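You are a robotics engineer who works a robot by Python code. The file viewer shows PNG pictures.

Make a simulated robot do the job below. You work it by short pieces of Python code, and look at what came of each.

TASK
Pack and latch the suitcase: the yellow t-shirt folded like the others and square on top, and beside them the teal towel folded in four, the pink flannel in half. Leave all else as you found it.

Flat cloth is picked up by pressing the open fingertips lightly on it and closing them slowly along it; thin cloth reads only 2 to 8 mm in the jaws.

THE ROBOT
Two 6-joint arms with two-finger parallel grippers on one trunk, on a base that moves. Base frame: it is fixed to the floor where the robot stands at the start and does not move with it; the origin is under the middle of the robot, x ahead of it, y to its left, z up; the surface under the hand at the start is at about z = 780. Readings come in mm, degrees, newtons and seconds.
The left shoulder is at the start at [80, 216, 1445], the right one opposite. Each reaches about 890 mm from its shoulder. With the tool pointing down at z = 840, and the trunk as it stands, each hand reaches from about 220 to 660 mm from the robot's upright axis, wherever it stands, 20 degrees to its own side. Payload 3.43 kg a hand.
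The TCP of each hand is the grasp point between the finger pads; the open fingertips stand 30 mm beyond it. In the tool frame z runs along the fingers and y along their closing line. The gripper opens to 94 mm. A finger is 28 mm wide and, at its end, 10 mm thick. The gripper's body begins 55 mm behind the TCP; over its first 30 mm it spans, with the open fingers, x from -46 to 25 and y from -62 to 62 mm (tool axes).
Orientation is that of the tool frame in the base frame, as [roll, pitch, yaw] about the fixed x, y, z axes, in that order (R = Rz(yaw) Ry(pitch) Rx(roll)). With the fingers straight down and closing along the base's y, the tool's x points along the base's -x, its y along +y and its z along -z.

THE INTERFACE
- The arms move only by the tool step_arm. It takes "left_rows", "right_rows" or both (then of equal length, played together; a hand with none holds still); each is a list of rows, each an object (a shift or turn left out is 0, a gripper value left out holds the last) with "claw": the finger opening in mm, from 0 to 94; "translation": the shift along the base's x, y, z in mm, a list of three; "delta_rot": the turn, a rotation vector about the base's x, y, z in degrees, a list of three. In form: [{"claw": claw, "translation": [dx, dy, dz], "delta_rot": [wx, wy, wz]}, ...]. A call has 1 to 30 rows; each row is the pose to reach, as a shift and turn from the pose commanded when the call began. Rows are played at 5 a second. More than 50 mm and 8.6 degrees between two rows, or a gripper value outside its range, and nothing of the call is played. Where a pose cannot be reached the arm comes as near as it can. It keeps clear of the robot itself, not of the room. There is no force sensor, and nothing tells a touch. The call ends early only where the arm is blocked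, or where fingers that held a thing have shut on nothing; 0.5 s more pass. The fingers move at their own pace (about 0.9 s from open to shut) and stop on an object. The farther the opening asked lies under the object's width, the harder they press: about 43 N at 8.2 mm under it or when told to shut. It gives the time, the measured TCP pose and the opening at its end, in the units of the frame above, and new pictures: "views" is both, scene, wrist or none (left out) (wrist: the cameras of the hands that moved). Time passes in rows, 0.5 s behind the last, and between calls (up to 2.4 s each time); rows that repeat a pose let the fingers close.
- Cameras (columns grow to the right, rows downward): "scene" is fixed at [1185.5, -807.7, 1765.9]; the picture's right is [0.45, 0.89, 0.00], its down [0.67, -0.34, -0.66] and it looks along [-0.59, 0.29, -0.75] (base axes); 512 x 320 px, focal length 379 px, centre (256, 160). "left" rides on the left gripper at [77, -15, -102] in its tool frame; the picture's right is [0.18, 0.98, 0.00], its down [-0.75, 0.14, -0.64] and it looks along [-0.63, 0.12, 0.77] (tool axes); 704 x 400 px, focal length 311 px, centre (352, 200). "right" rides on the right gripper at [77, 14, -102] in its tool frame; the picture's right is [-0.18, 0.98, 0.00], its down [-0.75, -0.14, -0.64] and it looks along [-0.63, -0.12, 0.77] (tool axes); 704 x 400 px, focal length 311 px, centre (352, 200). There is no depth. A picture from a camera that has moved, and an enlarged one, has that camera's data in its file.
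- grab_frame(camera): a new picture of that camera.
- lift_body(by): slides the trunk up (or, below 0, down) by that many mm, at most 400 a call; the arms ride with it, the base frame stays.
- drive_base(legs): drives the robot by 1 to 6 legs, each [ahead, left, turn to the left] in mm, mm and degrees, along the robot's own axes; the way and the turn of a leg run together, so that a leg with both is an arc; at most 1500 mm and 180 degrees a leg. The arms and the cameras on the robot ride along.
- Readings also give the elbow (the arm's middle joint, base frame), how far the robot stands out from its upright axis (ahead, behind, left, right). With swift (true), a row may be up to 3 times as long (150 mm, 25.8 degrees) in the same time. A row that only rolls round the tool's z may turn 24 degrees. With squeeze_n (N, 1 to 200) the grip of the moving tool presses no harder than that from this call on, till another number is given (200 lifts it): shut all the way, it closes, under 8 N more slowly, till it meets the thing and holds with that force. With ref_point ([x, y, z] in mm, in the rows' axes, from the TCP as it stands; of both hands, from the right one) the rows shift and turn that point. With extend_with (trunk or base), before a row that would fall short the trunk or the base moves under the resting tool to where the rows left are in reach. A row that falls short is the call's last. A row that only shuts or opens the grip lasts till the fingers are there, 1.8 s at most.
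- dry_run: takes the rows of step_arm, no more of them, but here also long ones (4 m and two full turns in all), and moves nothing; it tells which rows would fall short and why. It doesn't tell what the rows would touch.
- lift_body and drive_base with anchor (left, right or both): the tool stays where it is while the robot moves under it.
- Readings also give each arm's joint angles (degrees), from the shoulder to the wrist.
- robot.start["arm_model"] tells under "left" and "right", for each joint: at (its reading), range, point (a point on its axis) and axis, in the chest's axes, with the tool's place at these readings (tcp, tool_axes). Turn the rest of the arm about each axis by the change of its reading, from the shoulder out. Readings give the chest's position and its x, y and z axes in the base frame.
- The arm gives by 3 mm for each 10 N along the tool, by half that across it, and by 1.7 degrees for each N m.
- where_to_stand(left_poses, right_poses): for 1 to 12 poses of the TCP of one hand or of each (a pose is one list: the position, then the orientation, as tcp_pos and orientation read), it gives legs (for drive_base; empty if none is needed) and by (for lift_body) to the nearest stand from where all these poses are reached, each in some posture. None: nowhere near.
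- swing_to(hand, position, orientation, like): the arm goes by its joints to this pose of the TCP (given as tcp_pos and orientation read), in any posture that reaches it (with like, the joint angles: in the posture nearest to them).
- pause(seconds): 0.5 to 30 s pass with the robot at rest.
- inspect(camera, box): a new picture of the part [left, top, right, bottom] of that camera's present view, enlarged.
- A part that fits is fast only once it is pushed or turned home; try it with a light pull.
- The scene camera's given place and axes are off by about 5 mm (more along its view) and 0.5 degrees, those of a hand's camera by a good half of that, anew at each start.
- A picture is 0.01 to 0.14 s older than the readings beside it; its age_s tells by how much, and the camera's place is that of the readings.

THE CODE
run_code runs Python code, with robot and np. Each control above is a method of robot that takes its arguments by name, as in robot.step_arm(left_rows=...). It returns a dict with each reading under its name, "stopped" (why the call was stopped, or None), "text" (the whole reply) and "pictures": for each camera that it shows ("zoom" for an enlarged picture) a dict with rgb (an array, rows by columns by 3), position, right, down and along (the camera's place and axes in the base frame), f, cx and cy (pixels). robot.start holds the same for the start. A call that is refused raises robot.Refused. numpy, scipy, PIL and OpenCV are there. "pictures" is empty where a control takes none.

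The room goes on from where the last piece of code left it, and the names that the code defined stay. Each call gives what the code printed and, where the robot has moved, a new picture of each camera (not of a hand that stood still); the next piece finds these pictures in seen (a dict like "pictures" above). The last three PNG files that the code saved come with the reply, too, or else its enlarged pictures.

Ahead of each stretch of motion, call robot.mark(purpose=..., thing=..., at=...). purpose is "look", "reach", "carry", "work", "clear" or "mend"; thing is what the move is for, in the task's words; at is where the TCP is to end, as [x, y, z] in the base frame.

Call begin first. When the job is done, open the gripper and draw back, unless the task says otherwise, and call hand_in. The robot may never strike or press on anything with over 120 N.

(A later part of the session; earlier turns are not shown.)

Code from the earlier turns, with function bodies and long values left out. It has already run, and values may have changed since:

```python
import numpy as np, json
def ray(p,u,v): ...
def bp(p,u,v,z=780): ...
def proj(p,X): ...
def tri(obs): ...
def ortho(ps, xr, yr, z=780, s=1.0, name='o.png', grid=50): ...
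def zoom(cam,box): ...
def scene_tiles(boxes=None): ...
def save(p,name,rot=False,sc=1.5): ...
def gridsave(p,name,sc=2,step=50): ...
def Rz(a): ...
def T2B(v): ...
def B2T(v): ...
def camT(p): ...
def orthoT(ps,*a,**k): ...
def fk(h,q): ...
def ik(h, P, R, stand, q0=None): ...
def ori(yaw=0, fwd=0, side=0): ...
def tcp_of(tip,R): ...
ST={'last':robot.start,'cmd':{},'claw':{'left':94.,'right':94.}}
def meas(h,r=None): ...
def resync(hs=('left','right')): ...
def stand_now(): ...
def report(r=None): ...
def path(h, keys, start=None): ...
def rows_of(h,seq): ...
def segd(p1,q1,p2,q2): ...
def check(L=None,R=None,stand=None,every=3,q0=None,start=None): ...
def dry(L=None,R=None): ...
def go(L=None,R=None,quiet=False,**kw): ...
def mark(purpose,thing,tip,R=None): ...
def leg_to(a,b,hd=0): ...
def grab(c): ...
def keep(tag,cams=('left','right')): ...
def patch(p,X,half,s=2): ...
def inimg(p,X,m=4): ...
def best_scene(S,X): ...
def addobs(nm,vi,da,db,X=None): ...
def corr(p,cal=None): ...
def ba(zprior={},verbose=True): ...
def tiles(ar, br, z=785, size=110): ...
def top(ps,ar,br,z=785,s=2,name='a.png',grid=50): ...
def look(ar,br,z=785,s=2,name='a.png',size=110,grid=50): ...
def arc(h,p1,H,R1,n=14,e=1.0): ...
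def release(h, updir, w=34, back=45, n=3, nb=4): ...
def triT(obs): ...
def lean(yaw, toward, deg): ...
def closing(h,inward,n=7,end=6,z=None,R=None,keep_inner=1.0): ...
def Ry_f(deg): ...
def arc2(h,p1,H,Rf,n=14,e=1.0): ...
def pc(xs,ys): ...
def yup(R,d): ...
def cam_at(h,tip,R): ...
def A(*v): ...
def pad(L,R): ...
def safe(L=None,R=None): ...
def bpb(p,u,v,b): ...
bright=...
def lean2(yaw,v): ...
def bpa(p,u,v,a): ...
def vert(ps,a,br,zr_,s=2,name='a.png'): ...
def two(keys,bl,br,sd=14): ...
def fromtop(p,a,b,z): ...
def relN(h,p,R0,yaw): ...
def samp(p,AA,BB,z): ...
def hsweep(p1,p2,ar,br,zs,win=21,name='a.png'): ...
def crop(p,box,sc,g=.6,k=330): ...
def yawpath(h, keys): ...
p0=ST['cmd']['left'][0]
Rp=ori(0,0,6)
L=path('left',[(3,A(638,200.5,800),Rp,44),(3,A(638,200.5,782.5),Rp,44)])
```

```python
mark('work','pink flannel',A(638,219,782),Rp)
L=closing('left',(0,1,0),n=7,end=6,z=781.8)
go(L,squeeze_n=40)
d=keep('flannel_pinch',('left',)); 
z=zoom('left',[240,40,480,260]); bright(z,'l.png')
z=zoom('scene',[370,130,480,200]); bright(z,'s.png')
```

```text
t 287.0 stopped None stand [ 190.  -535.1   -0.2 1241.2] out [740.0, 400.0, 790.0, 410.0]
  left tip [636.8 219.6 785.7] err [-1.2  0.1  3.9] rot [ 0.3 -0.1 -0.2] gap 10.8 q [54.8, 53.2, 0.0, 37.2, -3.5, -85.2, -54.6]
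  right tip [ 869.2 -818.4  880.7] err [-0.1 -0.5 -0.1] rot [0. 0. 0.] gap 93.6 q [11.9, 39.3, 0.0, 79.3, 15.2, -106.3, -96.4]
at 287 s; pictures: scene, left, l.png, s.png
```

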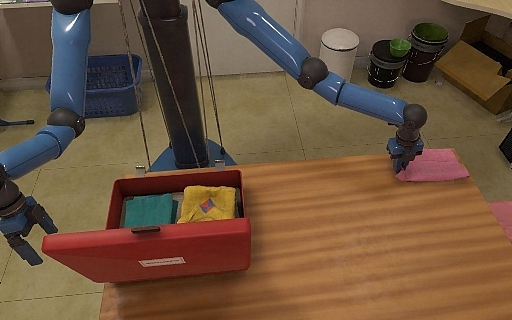

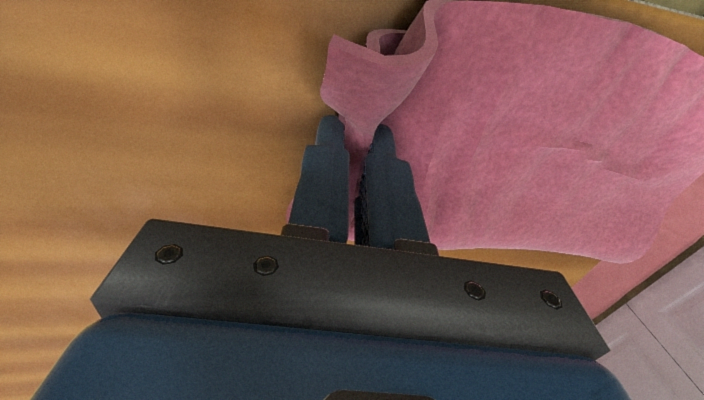

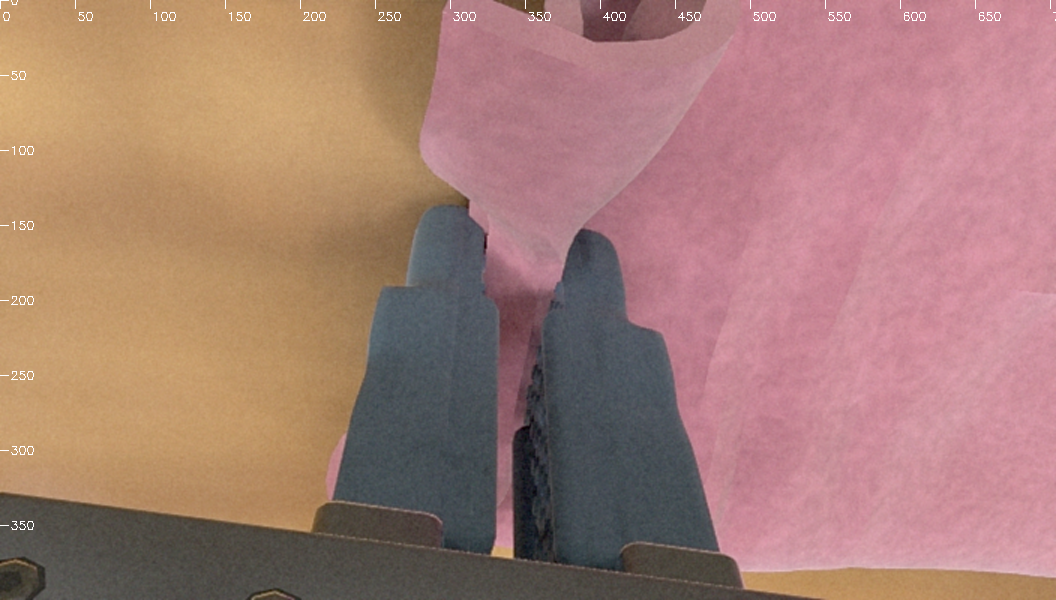

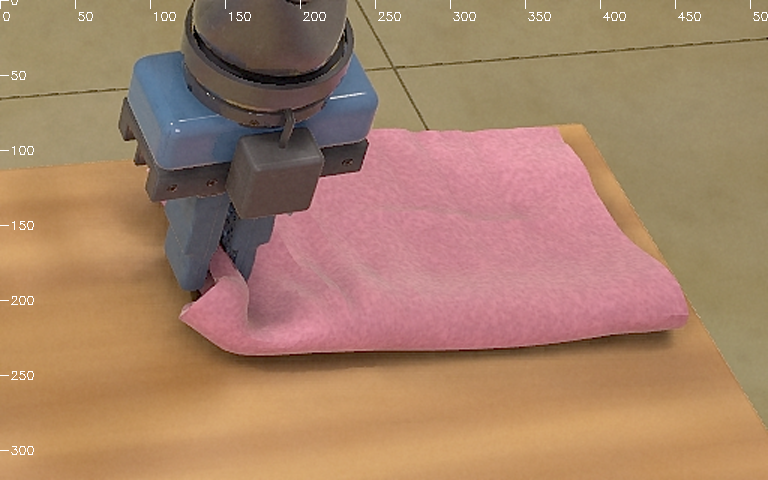

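```python
b=-586;c=ST['claw']['left']
st=list(stand_now());st[3]+=170
p0=ST['cmd']['left'][0]+[0,0,174]
keys=[(0,p0,0,0,6,c),(4,A(680,175,1040),-8,8,12,c),(6,A(780,-20,1112),-32,26,12,c),(7,A(865,-300,1135),-64,34,1,c),(6,A(925,-535,1135),-86,31,0,c),(4,A(950,b,1130),-90,29,0,c)]
L=yawpath('left',keys)
_=check(L,stand=st,every=4,start={'left':(p0,Rp)})
```

```text
l 0 [647. 214. 980.] [ 54.  51.  46.  -3. -90. -56.] elbow [ 450.  -75. 1210.]
   l 4 [ 694.  154. 1055.] [  48.   42.   75.    0. -101.  -60.] elbow [ 451. -117. 1168.]
   l 8 [ 765.   17. 1105.] [  36.   34.   98.    4. -106.  -62.] elbow [ 461. -183. 1133.]
   l 12 [ 819. -136. 1126.] [  20.   31.  106.    3. -107.  -64.] elbow [ 476. -246. 1120.]
   l 16 [ 865. -300. 1135.] [   2.   31.  106.    0. -103.  -66.] elbow [ 491. -312. 1122.]
   l 20 [ 908. -475. 1135.] [-17.  41.  88.  -9. -98. -66.] elbow [ 525. -398. 1163.]
   l 24 [ 939. -569. 1133.] [-24.  52.  67. -12. -91. -67.] elbow [ 551. -447. 1217.]
   l 26 [ 950. -586. 1130.] [-25.  56.  59. -12. -88. -67.] elbow [ 561. -456. 1238.]
left rows 27 max step [46.8  4.7] unreached [] qmin [ -25.   31.   46.  -12. -107.  -68.] qmax [ 54.  56. 107.   4. -88. -56.] max dq 9.0
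at 287 s; pictures: none, as the robot has not moved
```

```python
mark('carry','pink flannel',A(950,b,1130),ori(-90,29,0))
r=robot.lift_body(by=170);ST['last']=r;resync();report()
z=zoom('scene',[360,80,490,200]); bright(z,'s.png')
d=keep('flannel_up',('left',)); bright(d['left'],'l.png')
```

```text
t 289.6 stopped None stand [ 190.7 -533.9   -0.2 1410.4] out [740.0, 400.0, 790.0, 410.0]
  left tip [636.9 220.1 951.6] err [0. 0. 0.] rot [0. 0. 0.] gap 10.4 q [54.8, 53.2, 0.0, 36.6, -3.4, -84.8, -54.6]
  right tip [ 869.7 -817.4 1049.9] err [0. 0. 0.] rot [0. 0. 0.] gap 93.6 q [11.8, 39.3, 0.0, 79.3, 15.2, -106.3, -96.4]
at 290 s; pictures: scene, right, left, s.png, l.png
```

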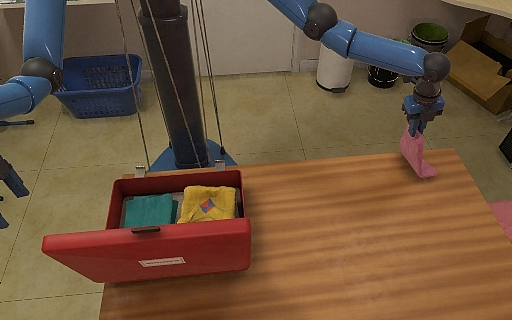

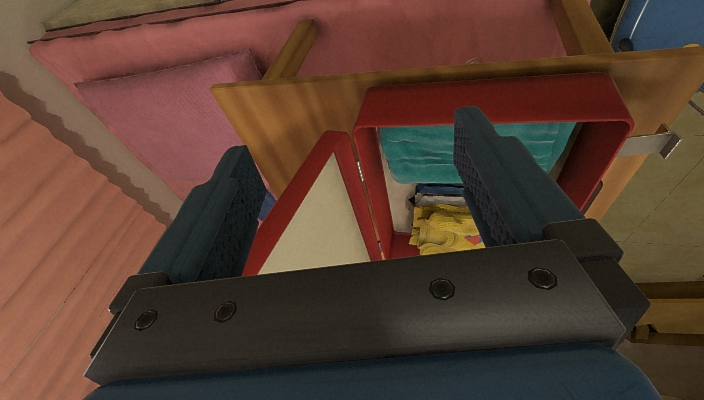

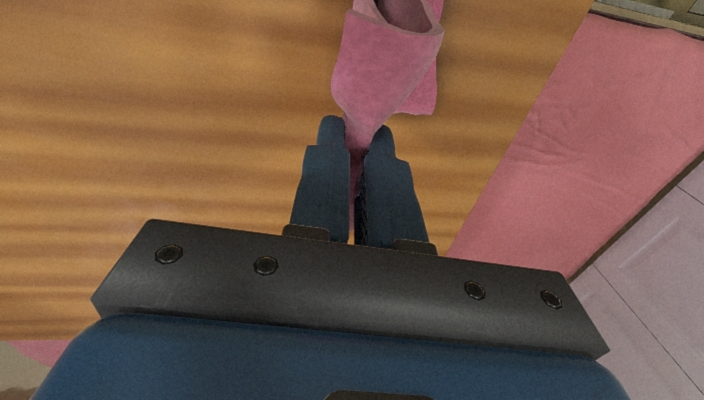

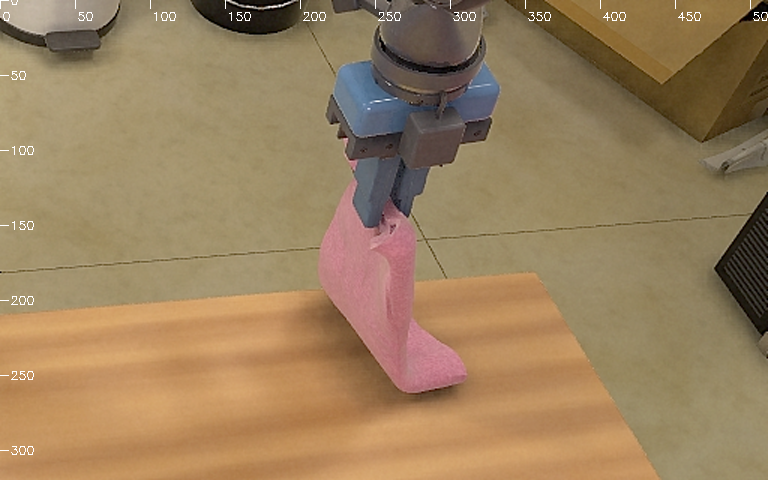

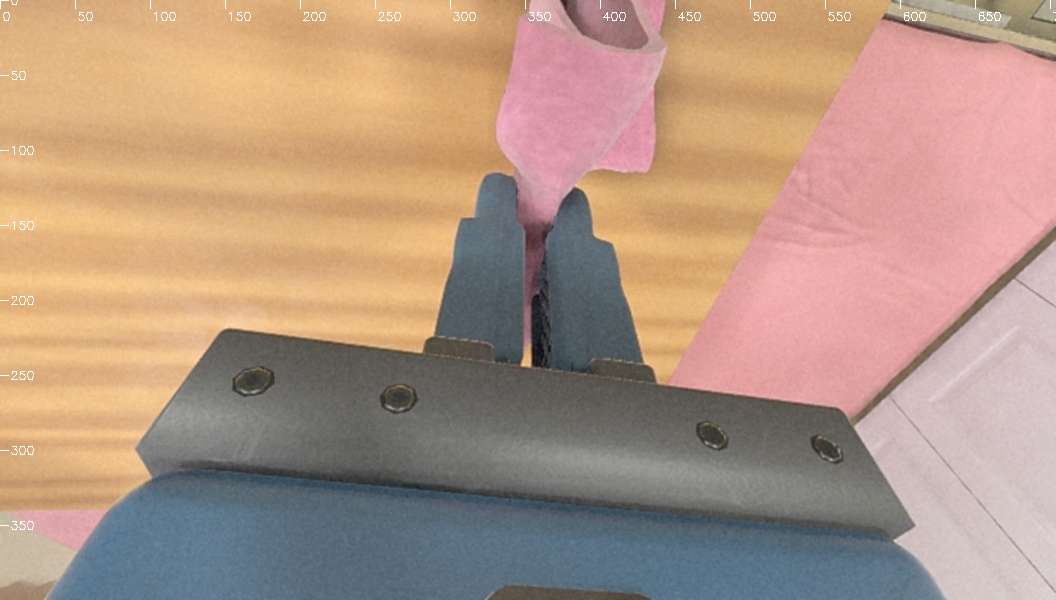

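```python
keys[0]=(0,ST['cmd']['left'][0],0,0,6,c)
L=yawpath('left',keys);check(L,every=0)
if safe(L):
    go(L)
    d=keep('flannel_hang'); bright(d['left'],'l.png')
    z=zoom('right',[230,110,470,270]); z['cam']='right'; bright(z,'r.png')
    zs=zoom('scene',[40,130,200,250]); bright(zs,'s.png')
```

```text
left rows 27 max step [46.8  4.7] unreached [] qmin [ -25.   31.   47.  -12. -107.  -68.] qmax [ 54.  56. 108.   4. -88. -56.] max dq 9.0
t 295.8 stopped None stand [ 190.8 -534.2   -0.2 1410.4] out [770.0, 400.0, 340.0, 410.0]
  left tip [ 950.3 -586.3 1130.4] err [ 0.3 -0.3  0.4] rot [-0.   0.1  0.2] gap 7.2 q [-25.2, 56.0, 0.0, 58.5, -12.1, -88.1, -66.8]
  right tip [ 869.9 -817.6 1050.2] err [ 0.2 -0.2  0.3] rot [0. 0. 0.] gap 93.6 q [11.8, 39.3, 0.0, 79.3, 15.2, -106.4, -96.4]
at 297 s; pictures: scene, left, l.png, r.png, s.png
```

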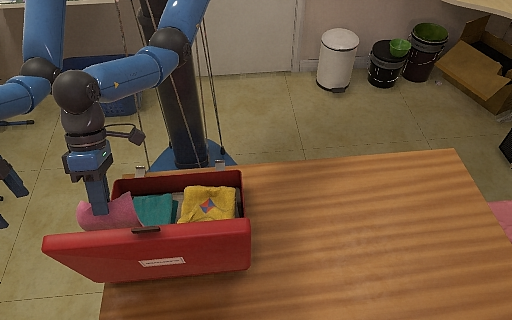

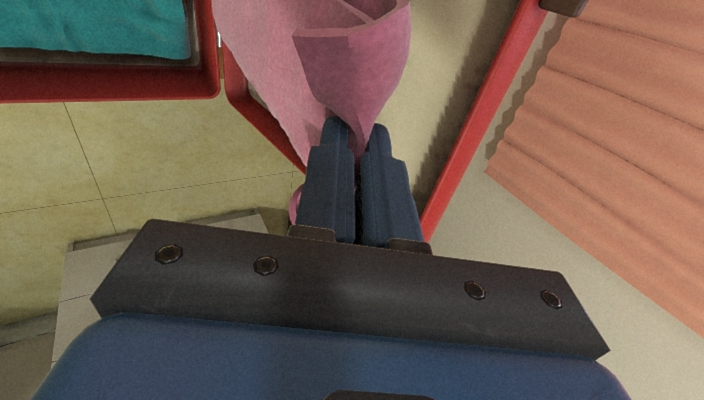

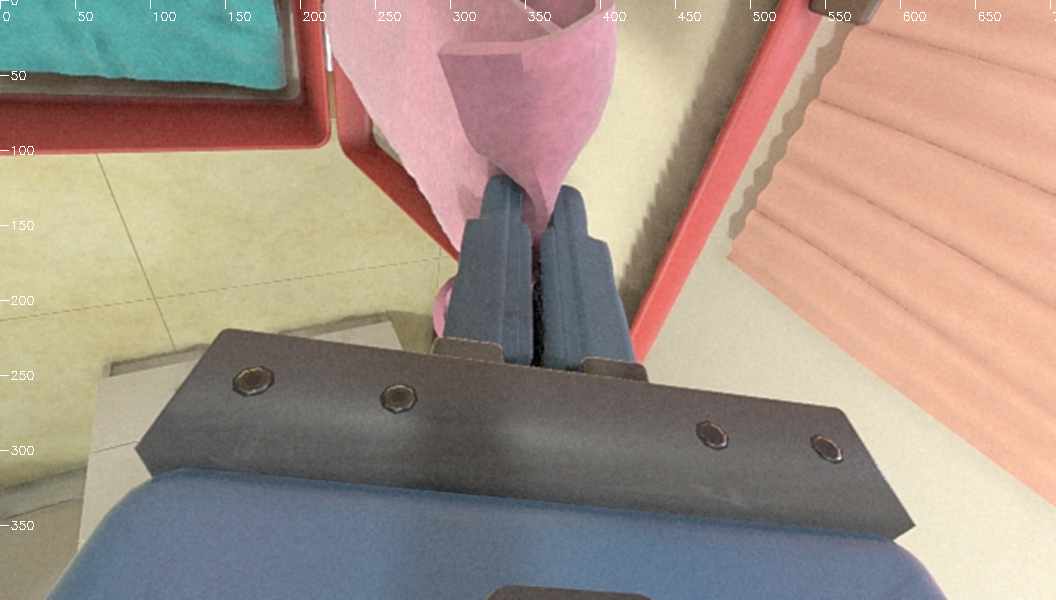

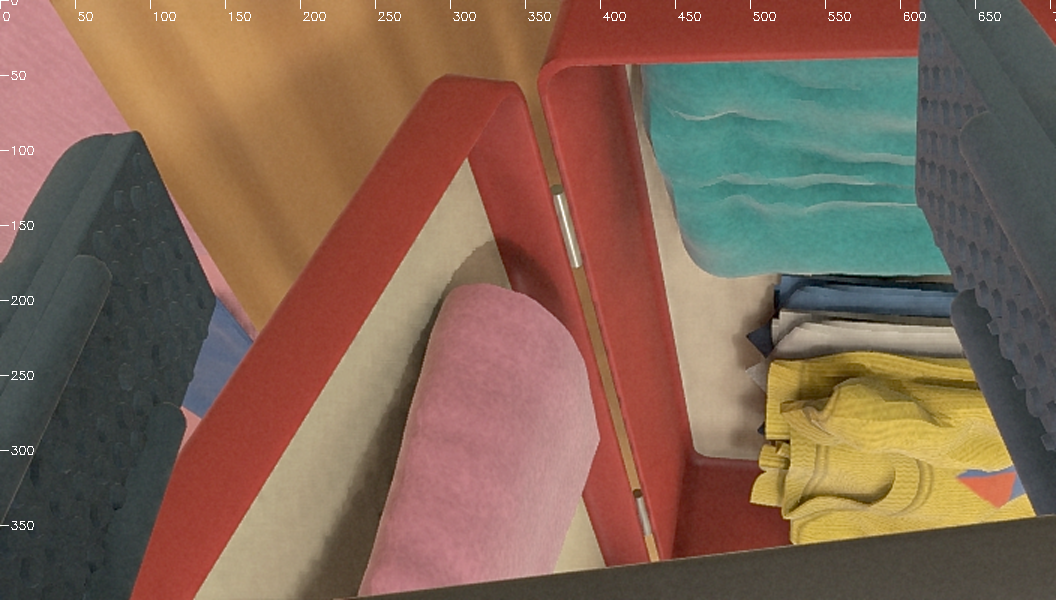

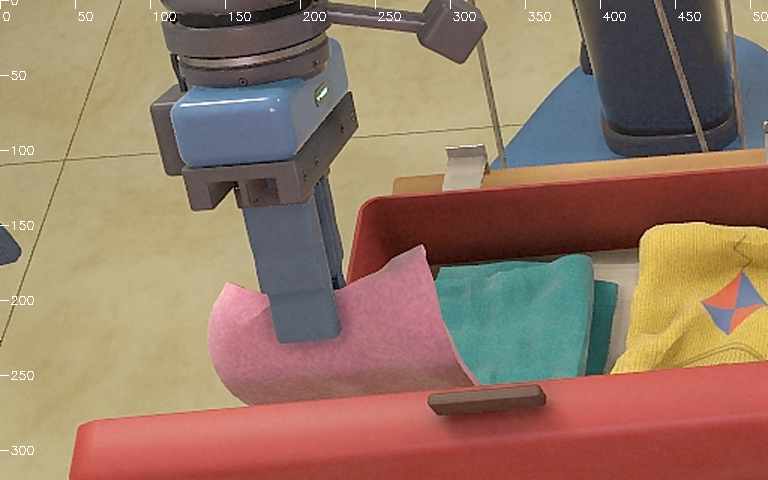

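```python
zl=zoom('left',[200,0,460,240]); zl['cam']='left'; bright(zl,'l.png',g=.6,k=320,sc=1.7)
zs=zoom('scene',[65,180,150,235]); zs['cam']='scene'; bright(zs,'s.png',sc=2)
for uv in [(450,290),(500,285),(560,320),(598,438),(585,480)]:
    print(uv,[np.round(bpb(z,uv[0]/1.5,uv[1]/1.5,bb)) for bb in(-645,-620,-530)])
```

```text
(450, 290) [array([ 960., -645.,  934.]), array([ 972., -620.,  914.]), array([1015., -530.,  842.])]
(500, 285) [array([ 944., -645.,  931.]), array([ 955., -620.,  911.]), array([ 992., -530.,  838.])]
(560, 320) [array([ 922., -645.,  944.]), array([ 930., -620.,  925.]), array([ 961., -530.,  856.])]
(598, 438) [array([ 903., -645.,  985.]), array([ 909., -620.,  970.]), array([ 934., -530.,  915.])]
(585, 480) [array([ 904., -645.,  999.]), array([ 911., -620.,  985.]), array([ 935., -530.,  934.])]
at 297 s; pictures: l.png, s.png
```

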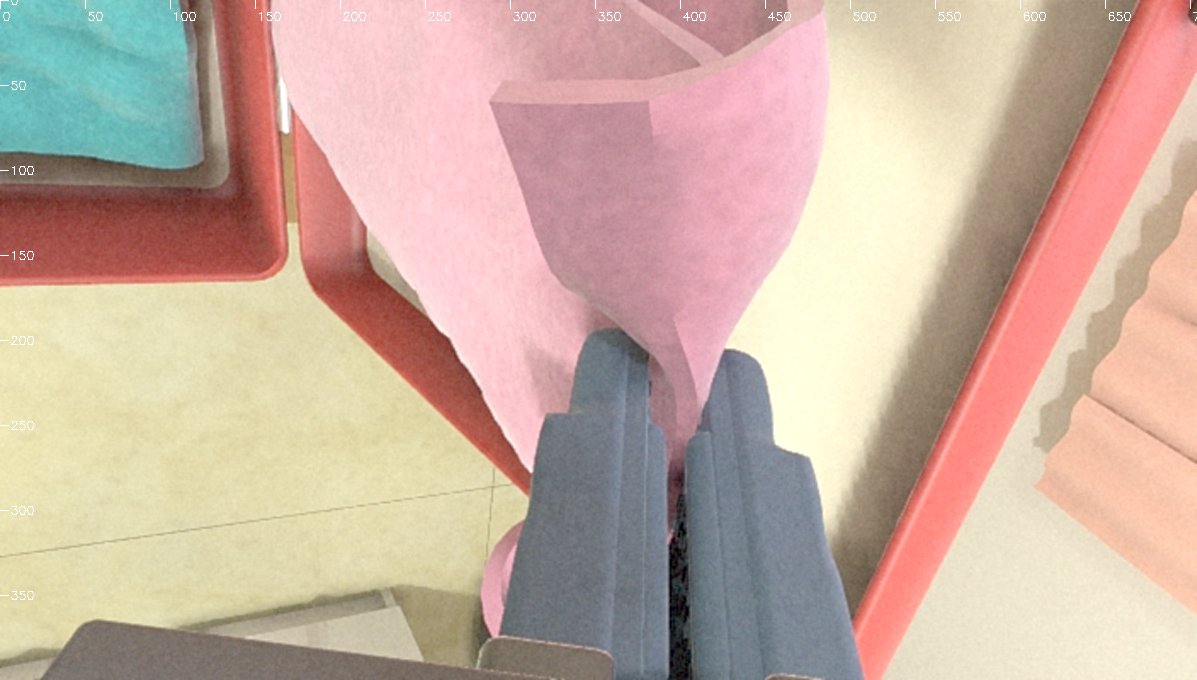

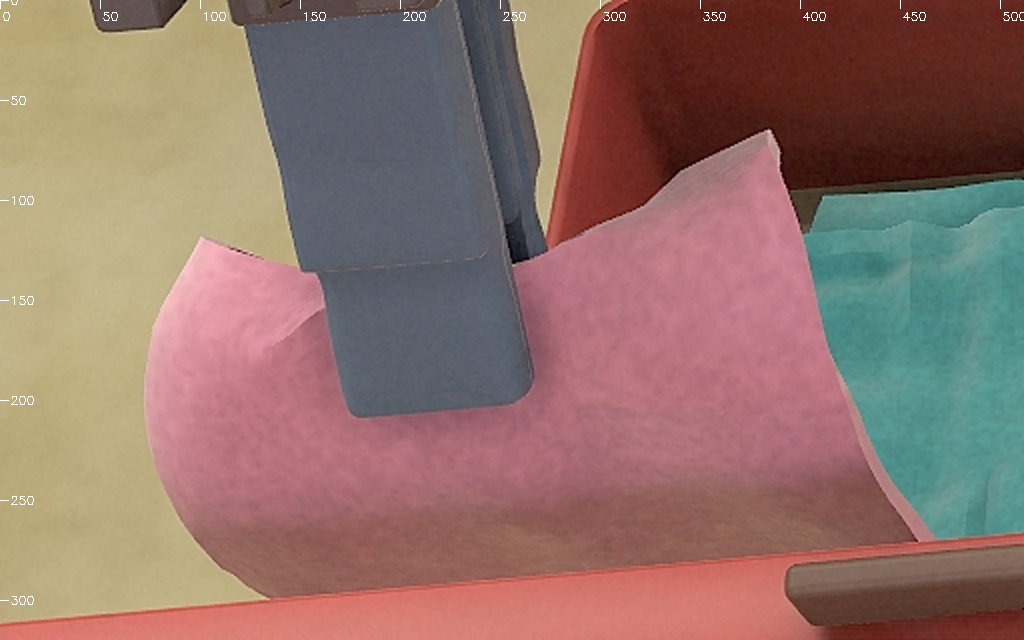

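```python
L=path('left',[(2,A(972,b,1120),ori(-90,30,0),None),(3,A(968,b,1085),ori(-90,29,0),None),(3,A(938,b,1052),ori(-90,25,0),None),(2,A(905,b,1030),ori(-90,21,0),None)])
check(L,every=0)
if safe(L):
    mark('carry','pink flannel',A(700,b,828),ori(-90,5,0)); go(L)
    d=keep('flannel_ledge'); bright(d['left'],'l.png')
    z=zoom('right',[270,110,470,250]); z['cam']='right'; bright(z,'r.png')
```

```text
left rows 10 max step [20.2  2. ] unreached [] qmin [-26.  48.  47. -12. -87. -67.] qmax [-24.  59.  58.  -9. -78. -65.] max dq 3.0
t 299.6 stopped None stand [ 190.5 -534.1   -0.2 1410.4] out [740.0, 400.0, 340.0, 410.0]
  left tip [ 904.6 -585.8 1030.1] err [-0.4  0.2  0.1] rot [ 0.  -0.1  0.1] gap 7.2 q [-25.7, 48.2, 0.0, 58.0, -9.1, -87.0, -65.1]
  right tip [ 869.6 -817.6 1050.5] err [-0.1 -0.3  0.6] rot [0. 0. 0.] gap 93.6 q [11.8, 39.3, 0.0, 79.3, 15.2, -106.4, -96.4]
at 300 s; pictures: scene, left, l.png, r.png
```

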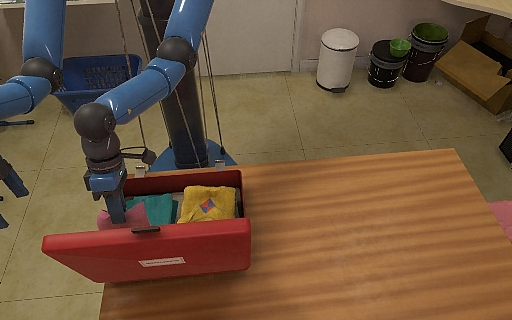

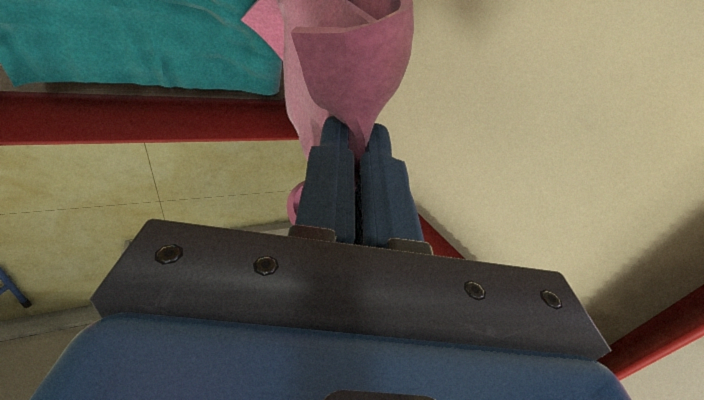

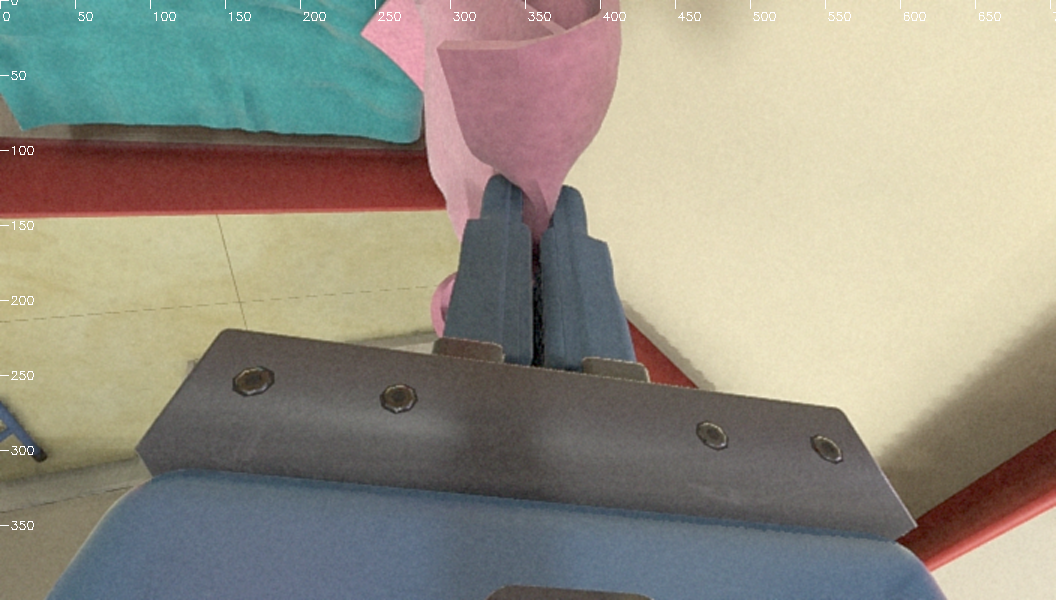

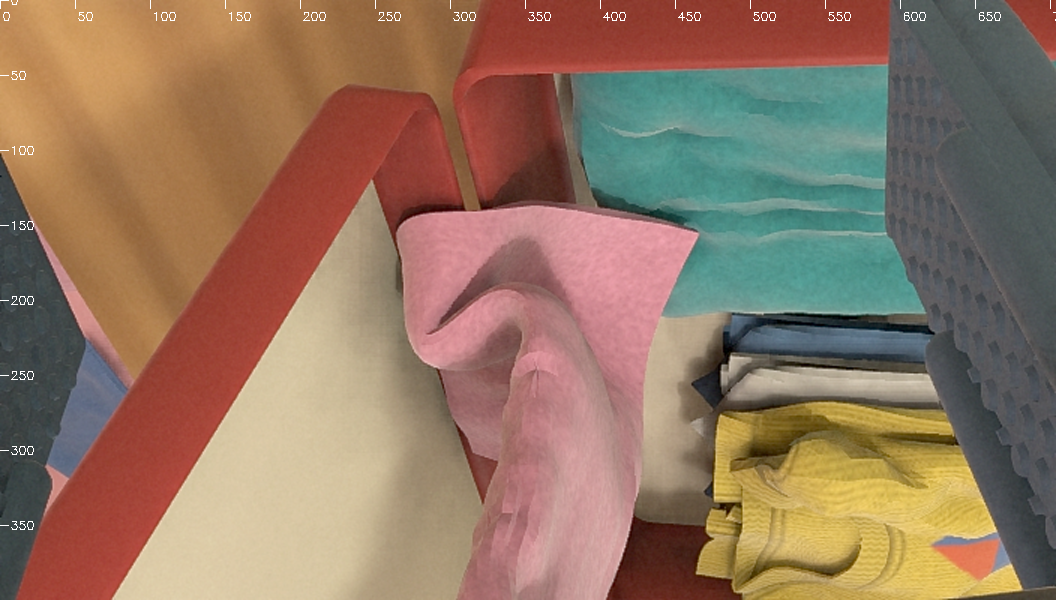

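```python
p0=ST['cmd']['left'][0]
L=yawpath('left',[(0,p0,-90,21,0,c),(3,A(900,b,1095),-84,27,0,c),(3,A(872,b,1122),-62,31,0,c),(7,A(785,b,1124),-6,35,0,c),(7,A(680,b,1110),50,37,0,c),(5,A(606,b,1088),86,37,0,c),(2,A(594,b,1068),88,36,0,c)])
Rh=[(ST['cmd']['right'][0],ST['cmd']['right'][1],94)]*len(L)
o=check(L,Rh,every=0)
if safe(L):
    mark('mend','pink flannel',L[-1][0],L[-1][1]); go(L)
    d=keep('flannel_front'); bright(d['left'],'l.png'); bright(d['right'],'r.png')
    z=zoom('scene',[80,90,210,200]); bright(z,'s.png',sc=2)
```

```text
left rows 27 max step [26.1  8. ] unreached [] qmin [ -55.    7.   63.  -32. -112.  -64.] qmax [-26.  48. 130. -10. -90. 126.] max dq 9.0
right rows 27 max step [0 0] unreached [] qmin [  12.   39.   79.   15. -106.  -96.] qmax [  12.   39.   79.   15. -106.  -96.] max dq 0.0
arm axis clearance 218
t 306.0 stopped None stand [ 190.4 -533.9   -0.2 1410.4] out [740.0, 400.0, 340.0, 410.0]
  left tip [ 593.9 -586.1 1068.6] err [-0.1 -0.1  0.6] rot [-0.2  0.1  0.1] gap 6.8 q [-55.1, 6.6, 0.0, 129.7, -31.0, -110.7, 125.6]
  right tip [ 869.6 -817.4 1050.6] err [-0.1 -0.   0.7] rot [0. 0. 0.] gap 93.6 q [11.8, 39.3, 0.0, 79.3, 15.2, -106.4, -96.4]
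at 307 s; pictures: scene, left, l.png, r.png, s.png
```

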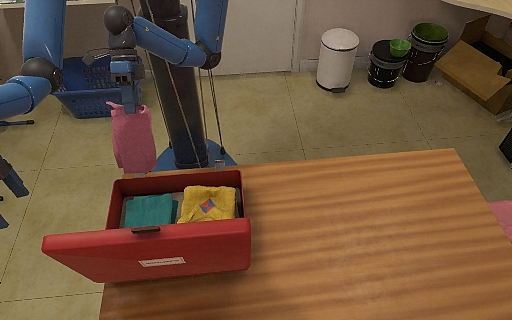

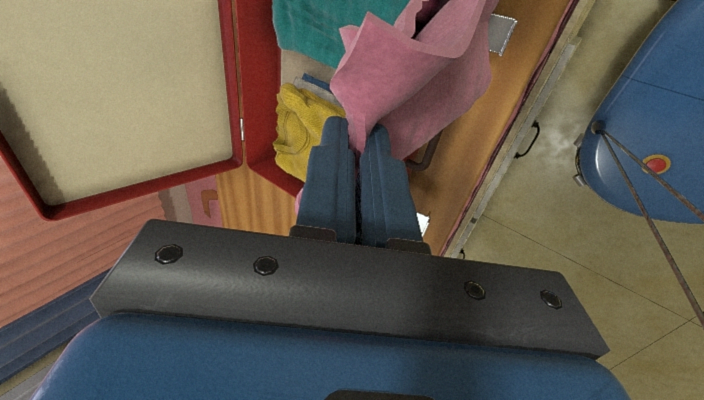

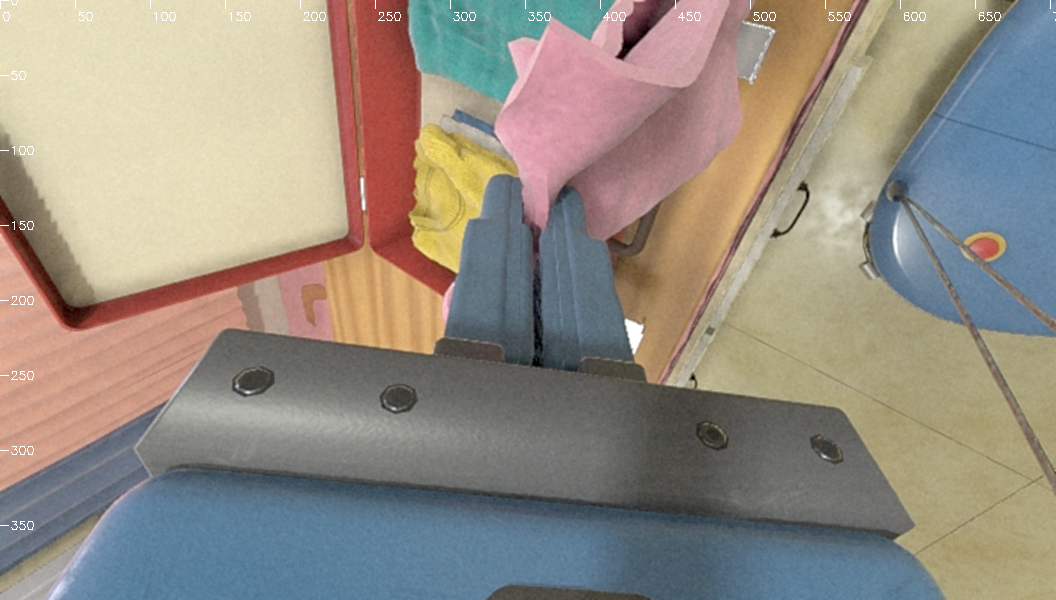

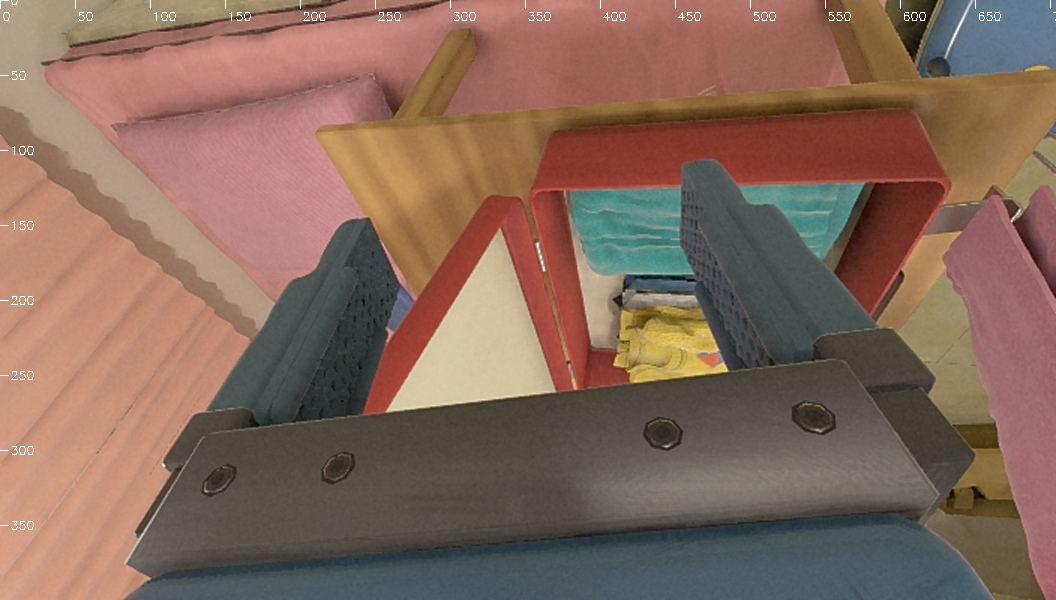

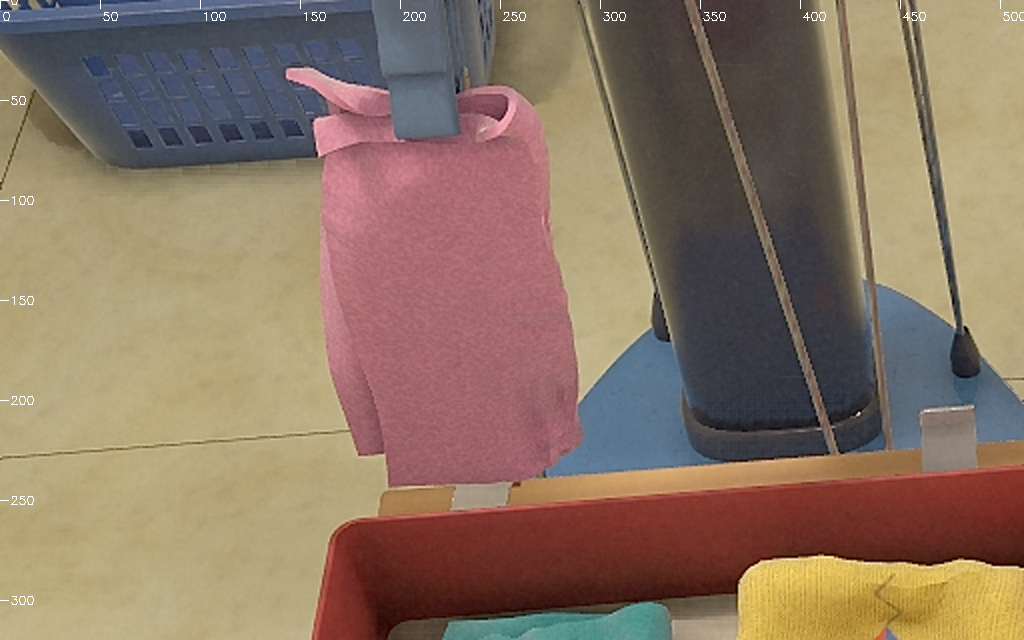

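```python
z['cam']='scene'
print('back layer corner',triT([(z,388/2,483/2),(d['right'],995/1.5,195/1.5)]))
print('front layer corner',triT([(z,357/2,455/2),(d['right'],1046/1.5,186/1.5)]))
print('fold side',triT([(z,578/2,445/2),(d['right'],945/1.5,258/1.5)]))
zs=zoom('scene',[100,90,165,130]); bright(zs,'s.png',sc=2)
zl=zoom('left',[280,0,520,200]); bright(zl,'l.png',sc=1.5)
```

```text
back layer corner (array([ 621.89951421, -660.47175843,  860.34089563]), [array([-0. ,  0.5]), array([0.5, 0.2])])
front layer corner (array([ 607.48584426, -675.82585629,  869.66071176]), [array([-0. , -0.5]), array([-0.7, -0.3])])
fold side (array([ 598.47447311, -567.9931344 ,  838.60962769]), [array([-0.2,  8.4]), array([7.9, 4.1])])
at 307 s; pictures: s.png, l.png
```

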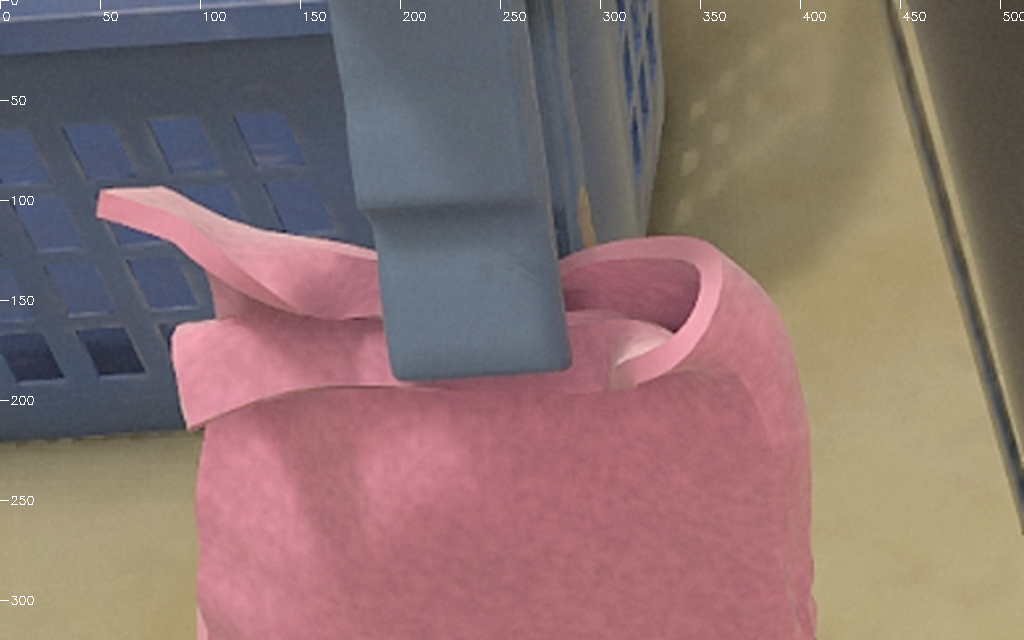

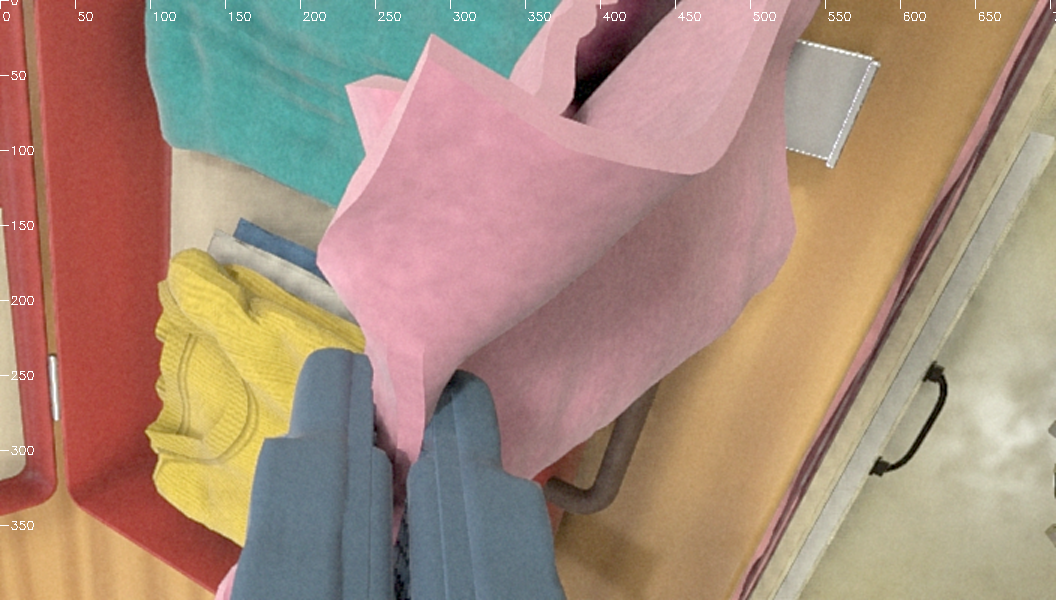

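```python
D=path('left',[(2,A(597,-569,1036),ori(89,35,0),None),(2,A(624,-566,1008),ori(90,35,0),None),(2,A(668,-567,980),ori(90,36,0),None),(3,A(716,-570,952),ori(90,36,0),None)])
o=check(D,every=0)
st=list(stand_now());st[3]-=170
E=path('left',[(3,A(775,-574,912),ori(90,24,0),None),(2,A(828,-578,880),ori(90,14,0),None),(2,A(870,-582,852),ori(90,8,0),None),(3,A(888,-584,828),ori(90,6,0),None)],start=D[-1])
check(E,stand=st,q0={'left':o['left'][-1][0]},start={'left':D[-1]},every=2)
print(ik('left',tcp_of(*D[-1][:2]),D[-1][1],st,o['left'][-1][0])[:2])
if safe(D):
    mark('carry','pink flannel',E[-1][0],E[-1][1]); go(D)
    d=keep('flannel_drape'); bright(d['left'],'l.png')
    zr=zoom('right',[520,100,704,240]); bright(zr,'r.png')
    z=zoom('scene',[80,110,210,230]); bright(z,'s.png',sc=2)
```

```text
left rows 9 max step [26.1  0.7] unreached [] qmin [ -54.    1.  104.  -30. -108.  126.] qmax [-39.   8. 129. -22. -83. 129.] max dq 4.0
   l 0 [ 733. -571.  940.] [ -37.   24.  114.  -20. -111.  115.] elbow [ 418. -428.  926.]
   l 2 [ 775. -574.  912.] [ -32.   31.  100.  -13. -109.  115.] elbow [ 455. -433.  948.]
   l 4 [ 828. -578.  880.] [ -27.   41.   77.   -7. -105.  115.] elbow [ 507. -441.  992.]
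   l 6 [ 870. -582.  852.] [-25.  52.  52.  -3. -96. 114.] elbow [ 550. -448. 1045.]
   l 8 [ 885. -584.  834.] [-24.  57.  38.  -3. -89. 114.] elbow [ 567. -452. 1076.]
   l 9 [ 888. -584.  828.] [-24.  59.  33.  -2. -86. 114.] elbow [ 573. -454. 1088.]
left rows 10 max step [33.  5.] unreached [] qmin [ -37.   24.   33.  -20. -111.  114.] qmax [-24.  59. 114.  -2. -86. 115.] max dq 13.0
(array([ -39.1264199 ,   21.78937961,    0.        ,  119.380637  ,  -23.38545283, -110.2082287 ,  115.04824241]), np.float64(5.215804499574425e-08))
t 309.5 stopped None stand [ 190.7 -534.1   -0.2 1410.4] out [740.0, 400.0, 340.0, 410.0]
  left tip [ 716.1 -569.8  952.6] err [0.1 0.2 0.6] rot [-0.1  0.1  0.1] gap 6.8 q [-39.0, 8.2, 0.0, 104.0, -21.9, -83.5, 126.2]
  right tip [ 869.8 -817.6 1050.3] err [ 0.1 -0.2  0.4] rot [0. 0. 0.] gap 93.6 q [11.8, 39.3, 0.0, 79.3, 15.2, -106.4, -96.4]
at 310 s; pictures: scene, left, l.png, r.png, s.png
```

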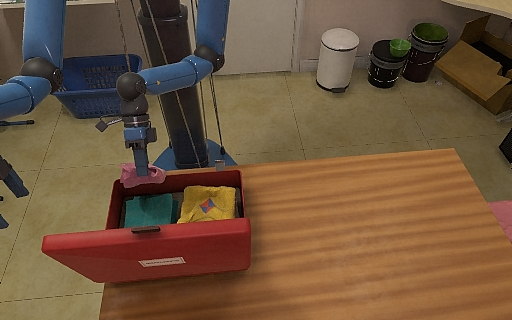

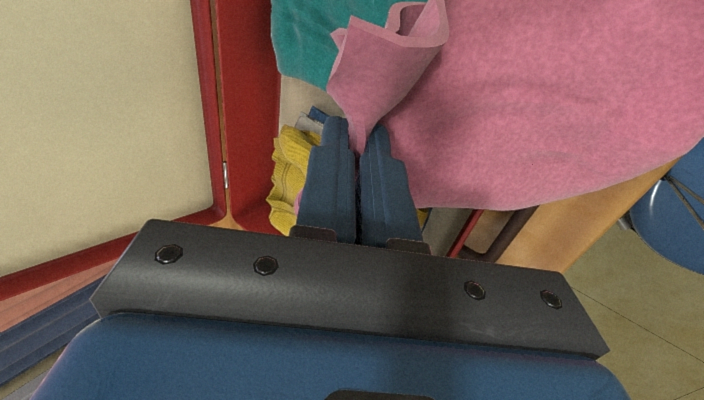

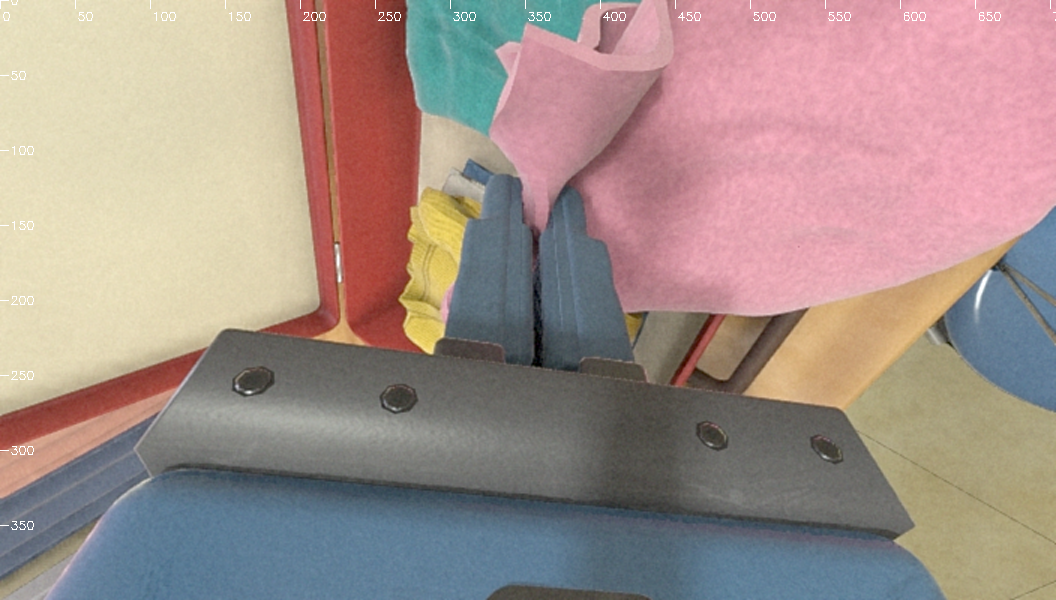

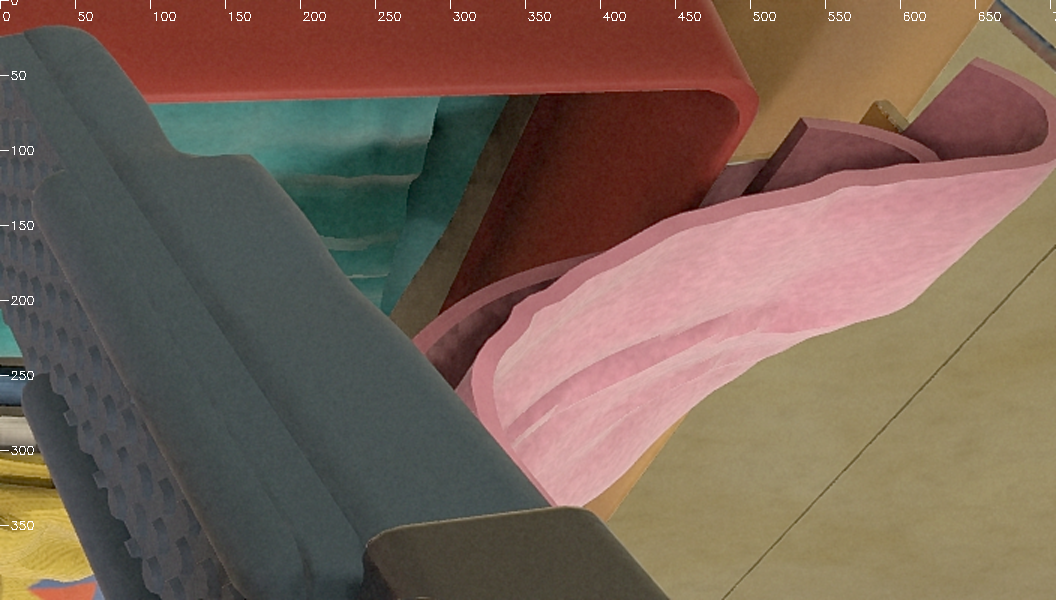

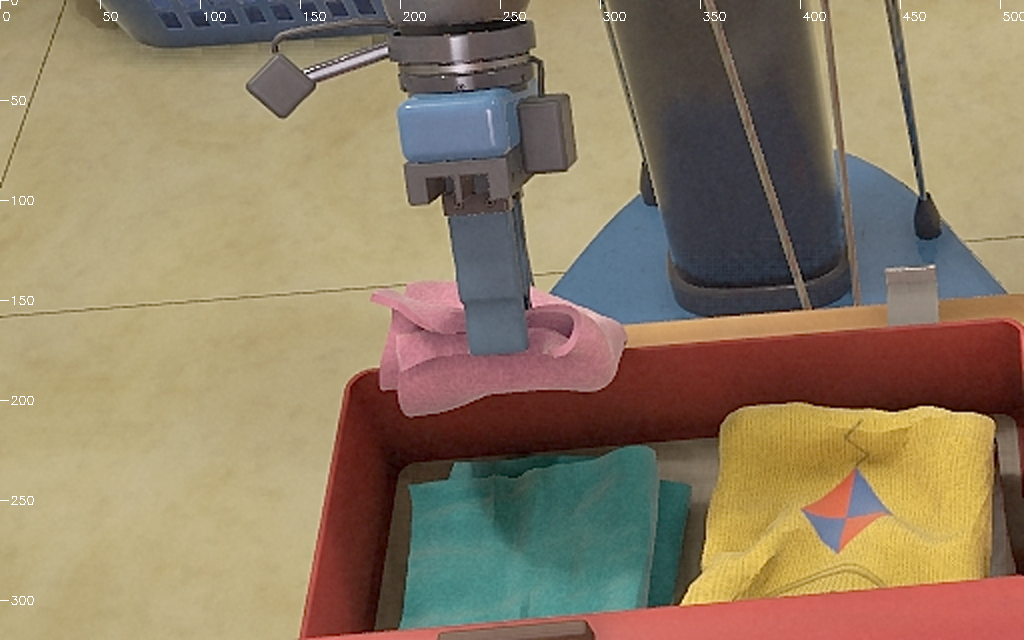

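```python
r=robot.lift_body(by=-170,anchor='left');ST['last']=r;print(r['stopped']);resync();report()
E=path('left',[(3,A(775,-574,915),ori(90,24,0),None),(2,A(828,-578,888),ori(90,14,0),None),(2,A(868,-582,862),ori(90,8,0),None),(2,A(882,-584,845),ori(90,6,0),None)])
check(E,every=0)
if safe(E):
    go(E)
    d=keep('flannel_in',('left',)); bright(d['left'],'l.png')
    top([d['left']],(640,960),(-720,-480),z=822,s=2.5,name='a.png',grid=20)
    z=zoom('scene',[105,165,205,240]); bright(z,'s.png',sc=2)
```

```text
None
t 312.6 stopped None stand [ 190.6 -534.2   -0.2 1240.8] out [740.0, 400.0, 340.0, 410.0]
  left tip [ 716.5 -570.5  953.5] err [0. 0. 0.] rot [0. 0. 0.] gap 6.8 q [-39.1, 22.0, 0.0, 119.4, -23.3, -110.5, 115.0]
  right tip [ 870.  -818.1  880.8] err [0. 0. 0.] rot [0. 0. 0.] gap 93.6 q [11.9, 39.4, 0.0, 79.2, 15.2, -106.4, -96.4]
left rows 9 max step [31.8  5. ] unreached [] qmin [ -37.   25.   41.  -20. -111.  114.] qmax [-24.  57. 114.  -2. -92. 115.] max dq 12.0
t 314.8 stopped None stand [ 190.8 -534.4   -0.2 1240.8] out [740.0, 400.0, 340.0, 410.0]
  left tip [ 881.7 -583.8  844.1] err [-0.3  0.2 -0.9] rot [ 0.  -0.1  0.1] gap 6.5 q [-24.1, 56.6, 0.0, 41.1, -2.5, -92.2, 114.2]
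  right tip [ 870.  -818.2  880.5] err [ 0.  -0.1 -0.3] rot [0. 0. 0.] gap 93.6 q [11.9, 39.4, 0.0, 79.2, 15.2, -106.3, -96.4]
at 315 s; pictures: scene, right, left, l.png, a.png, s.png
```

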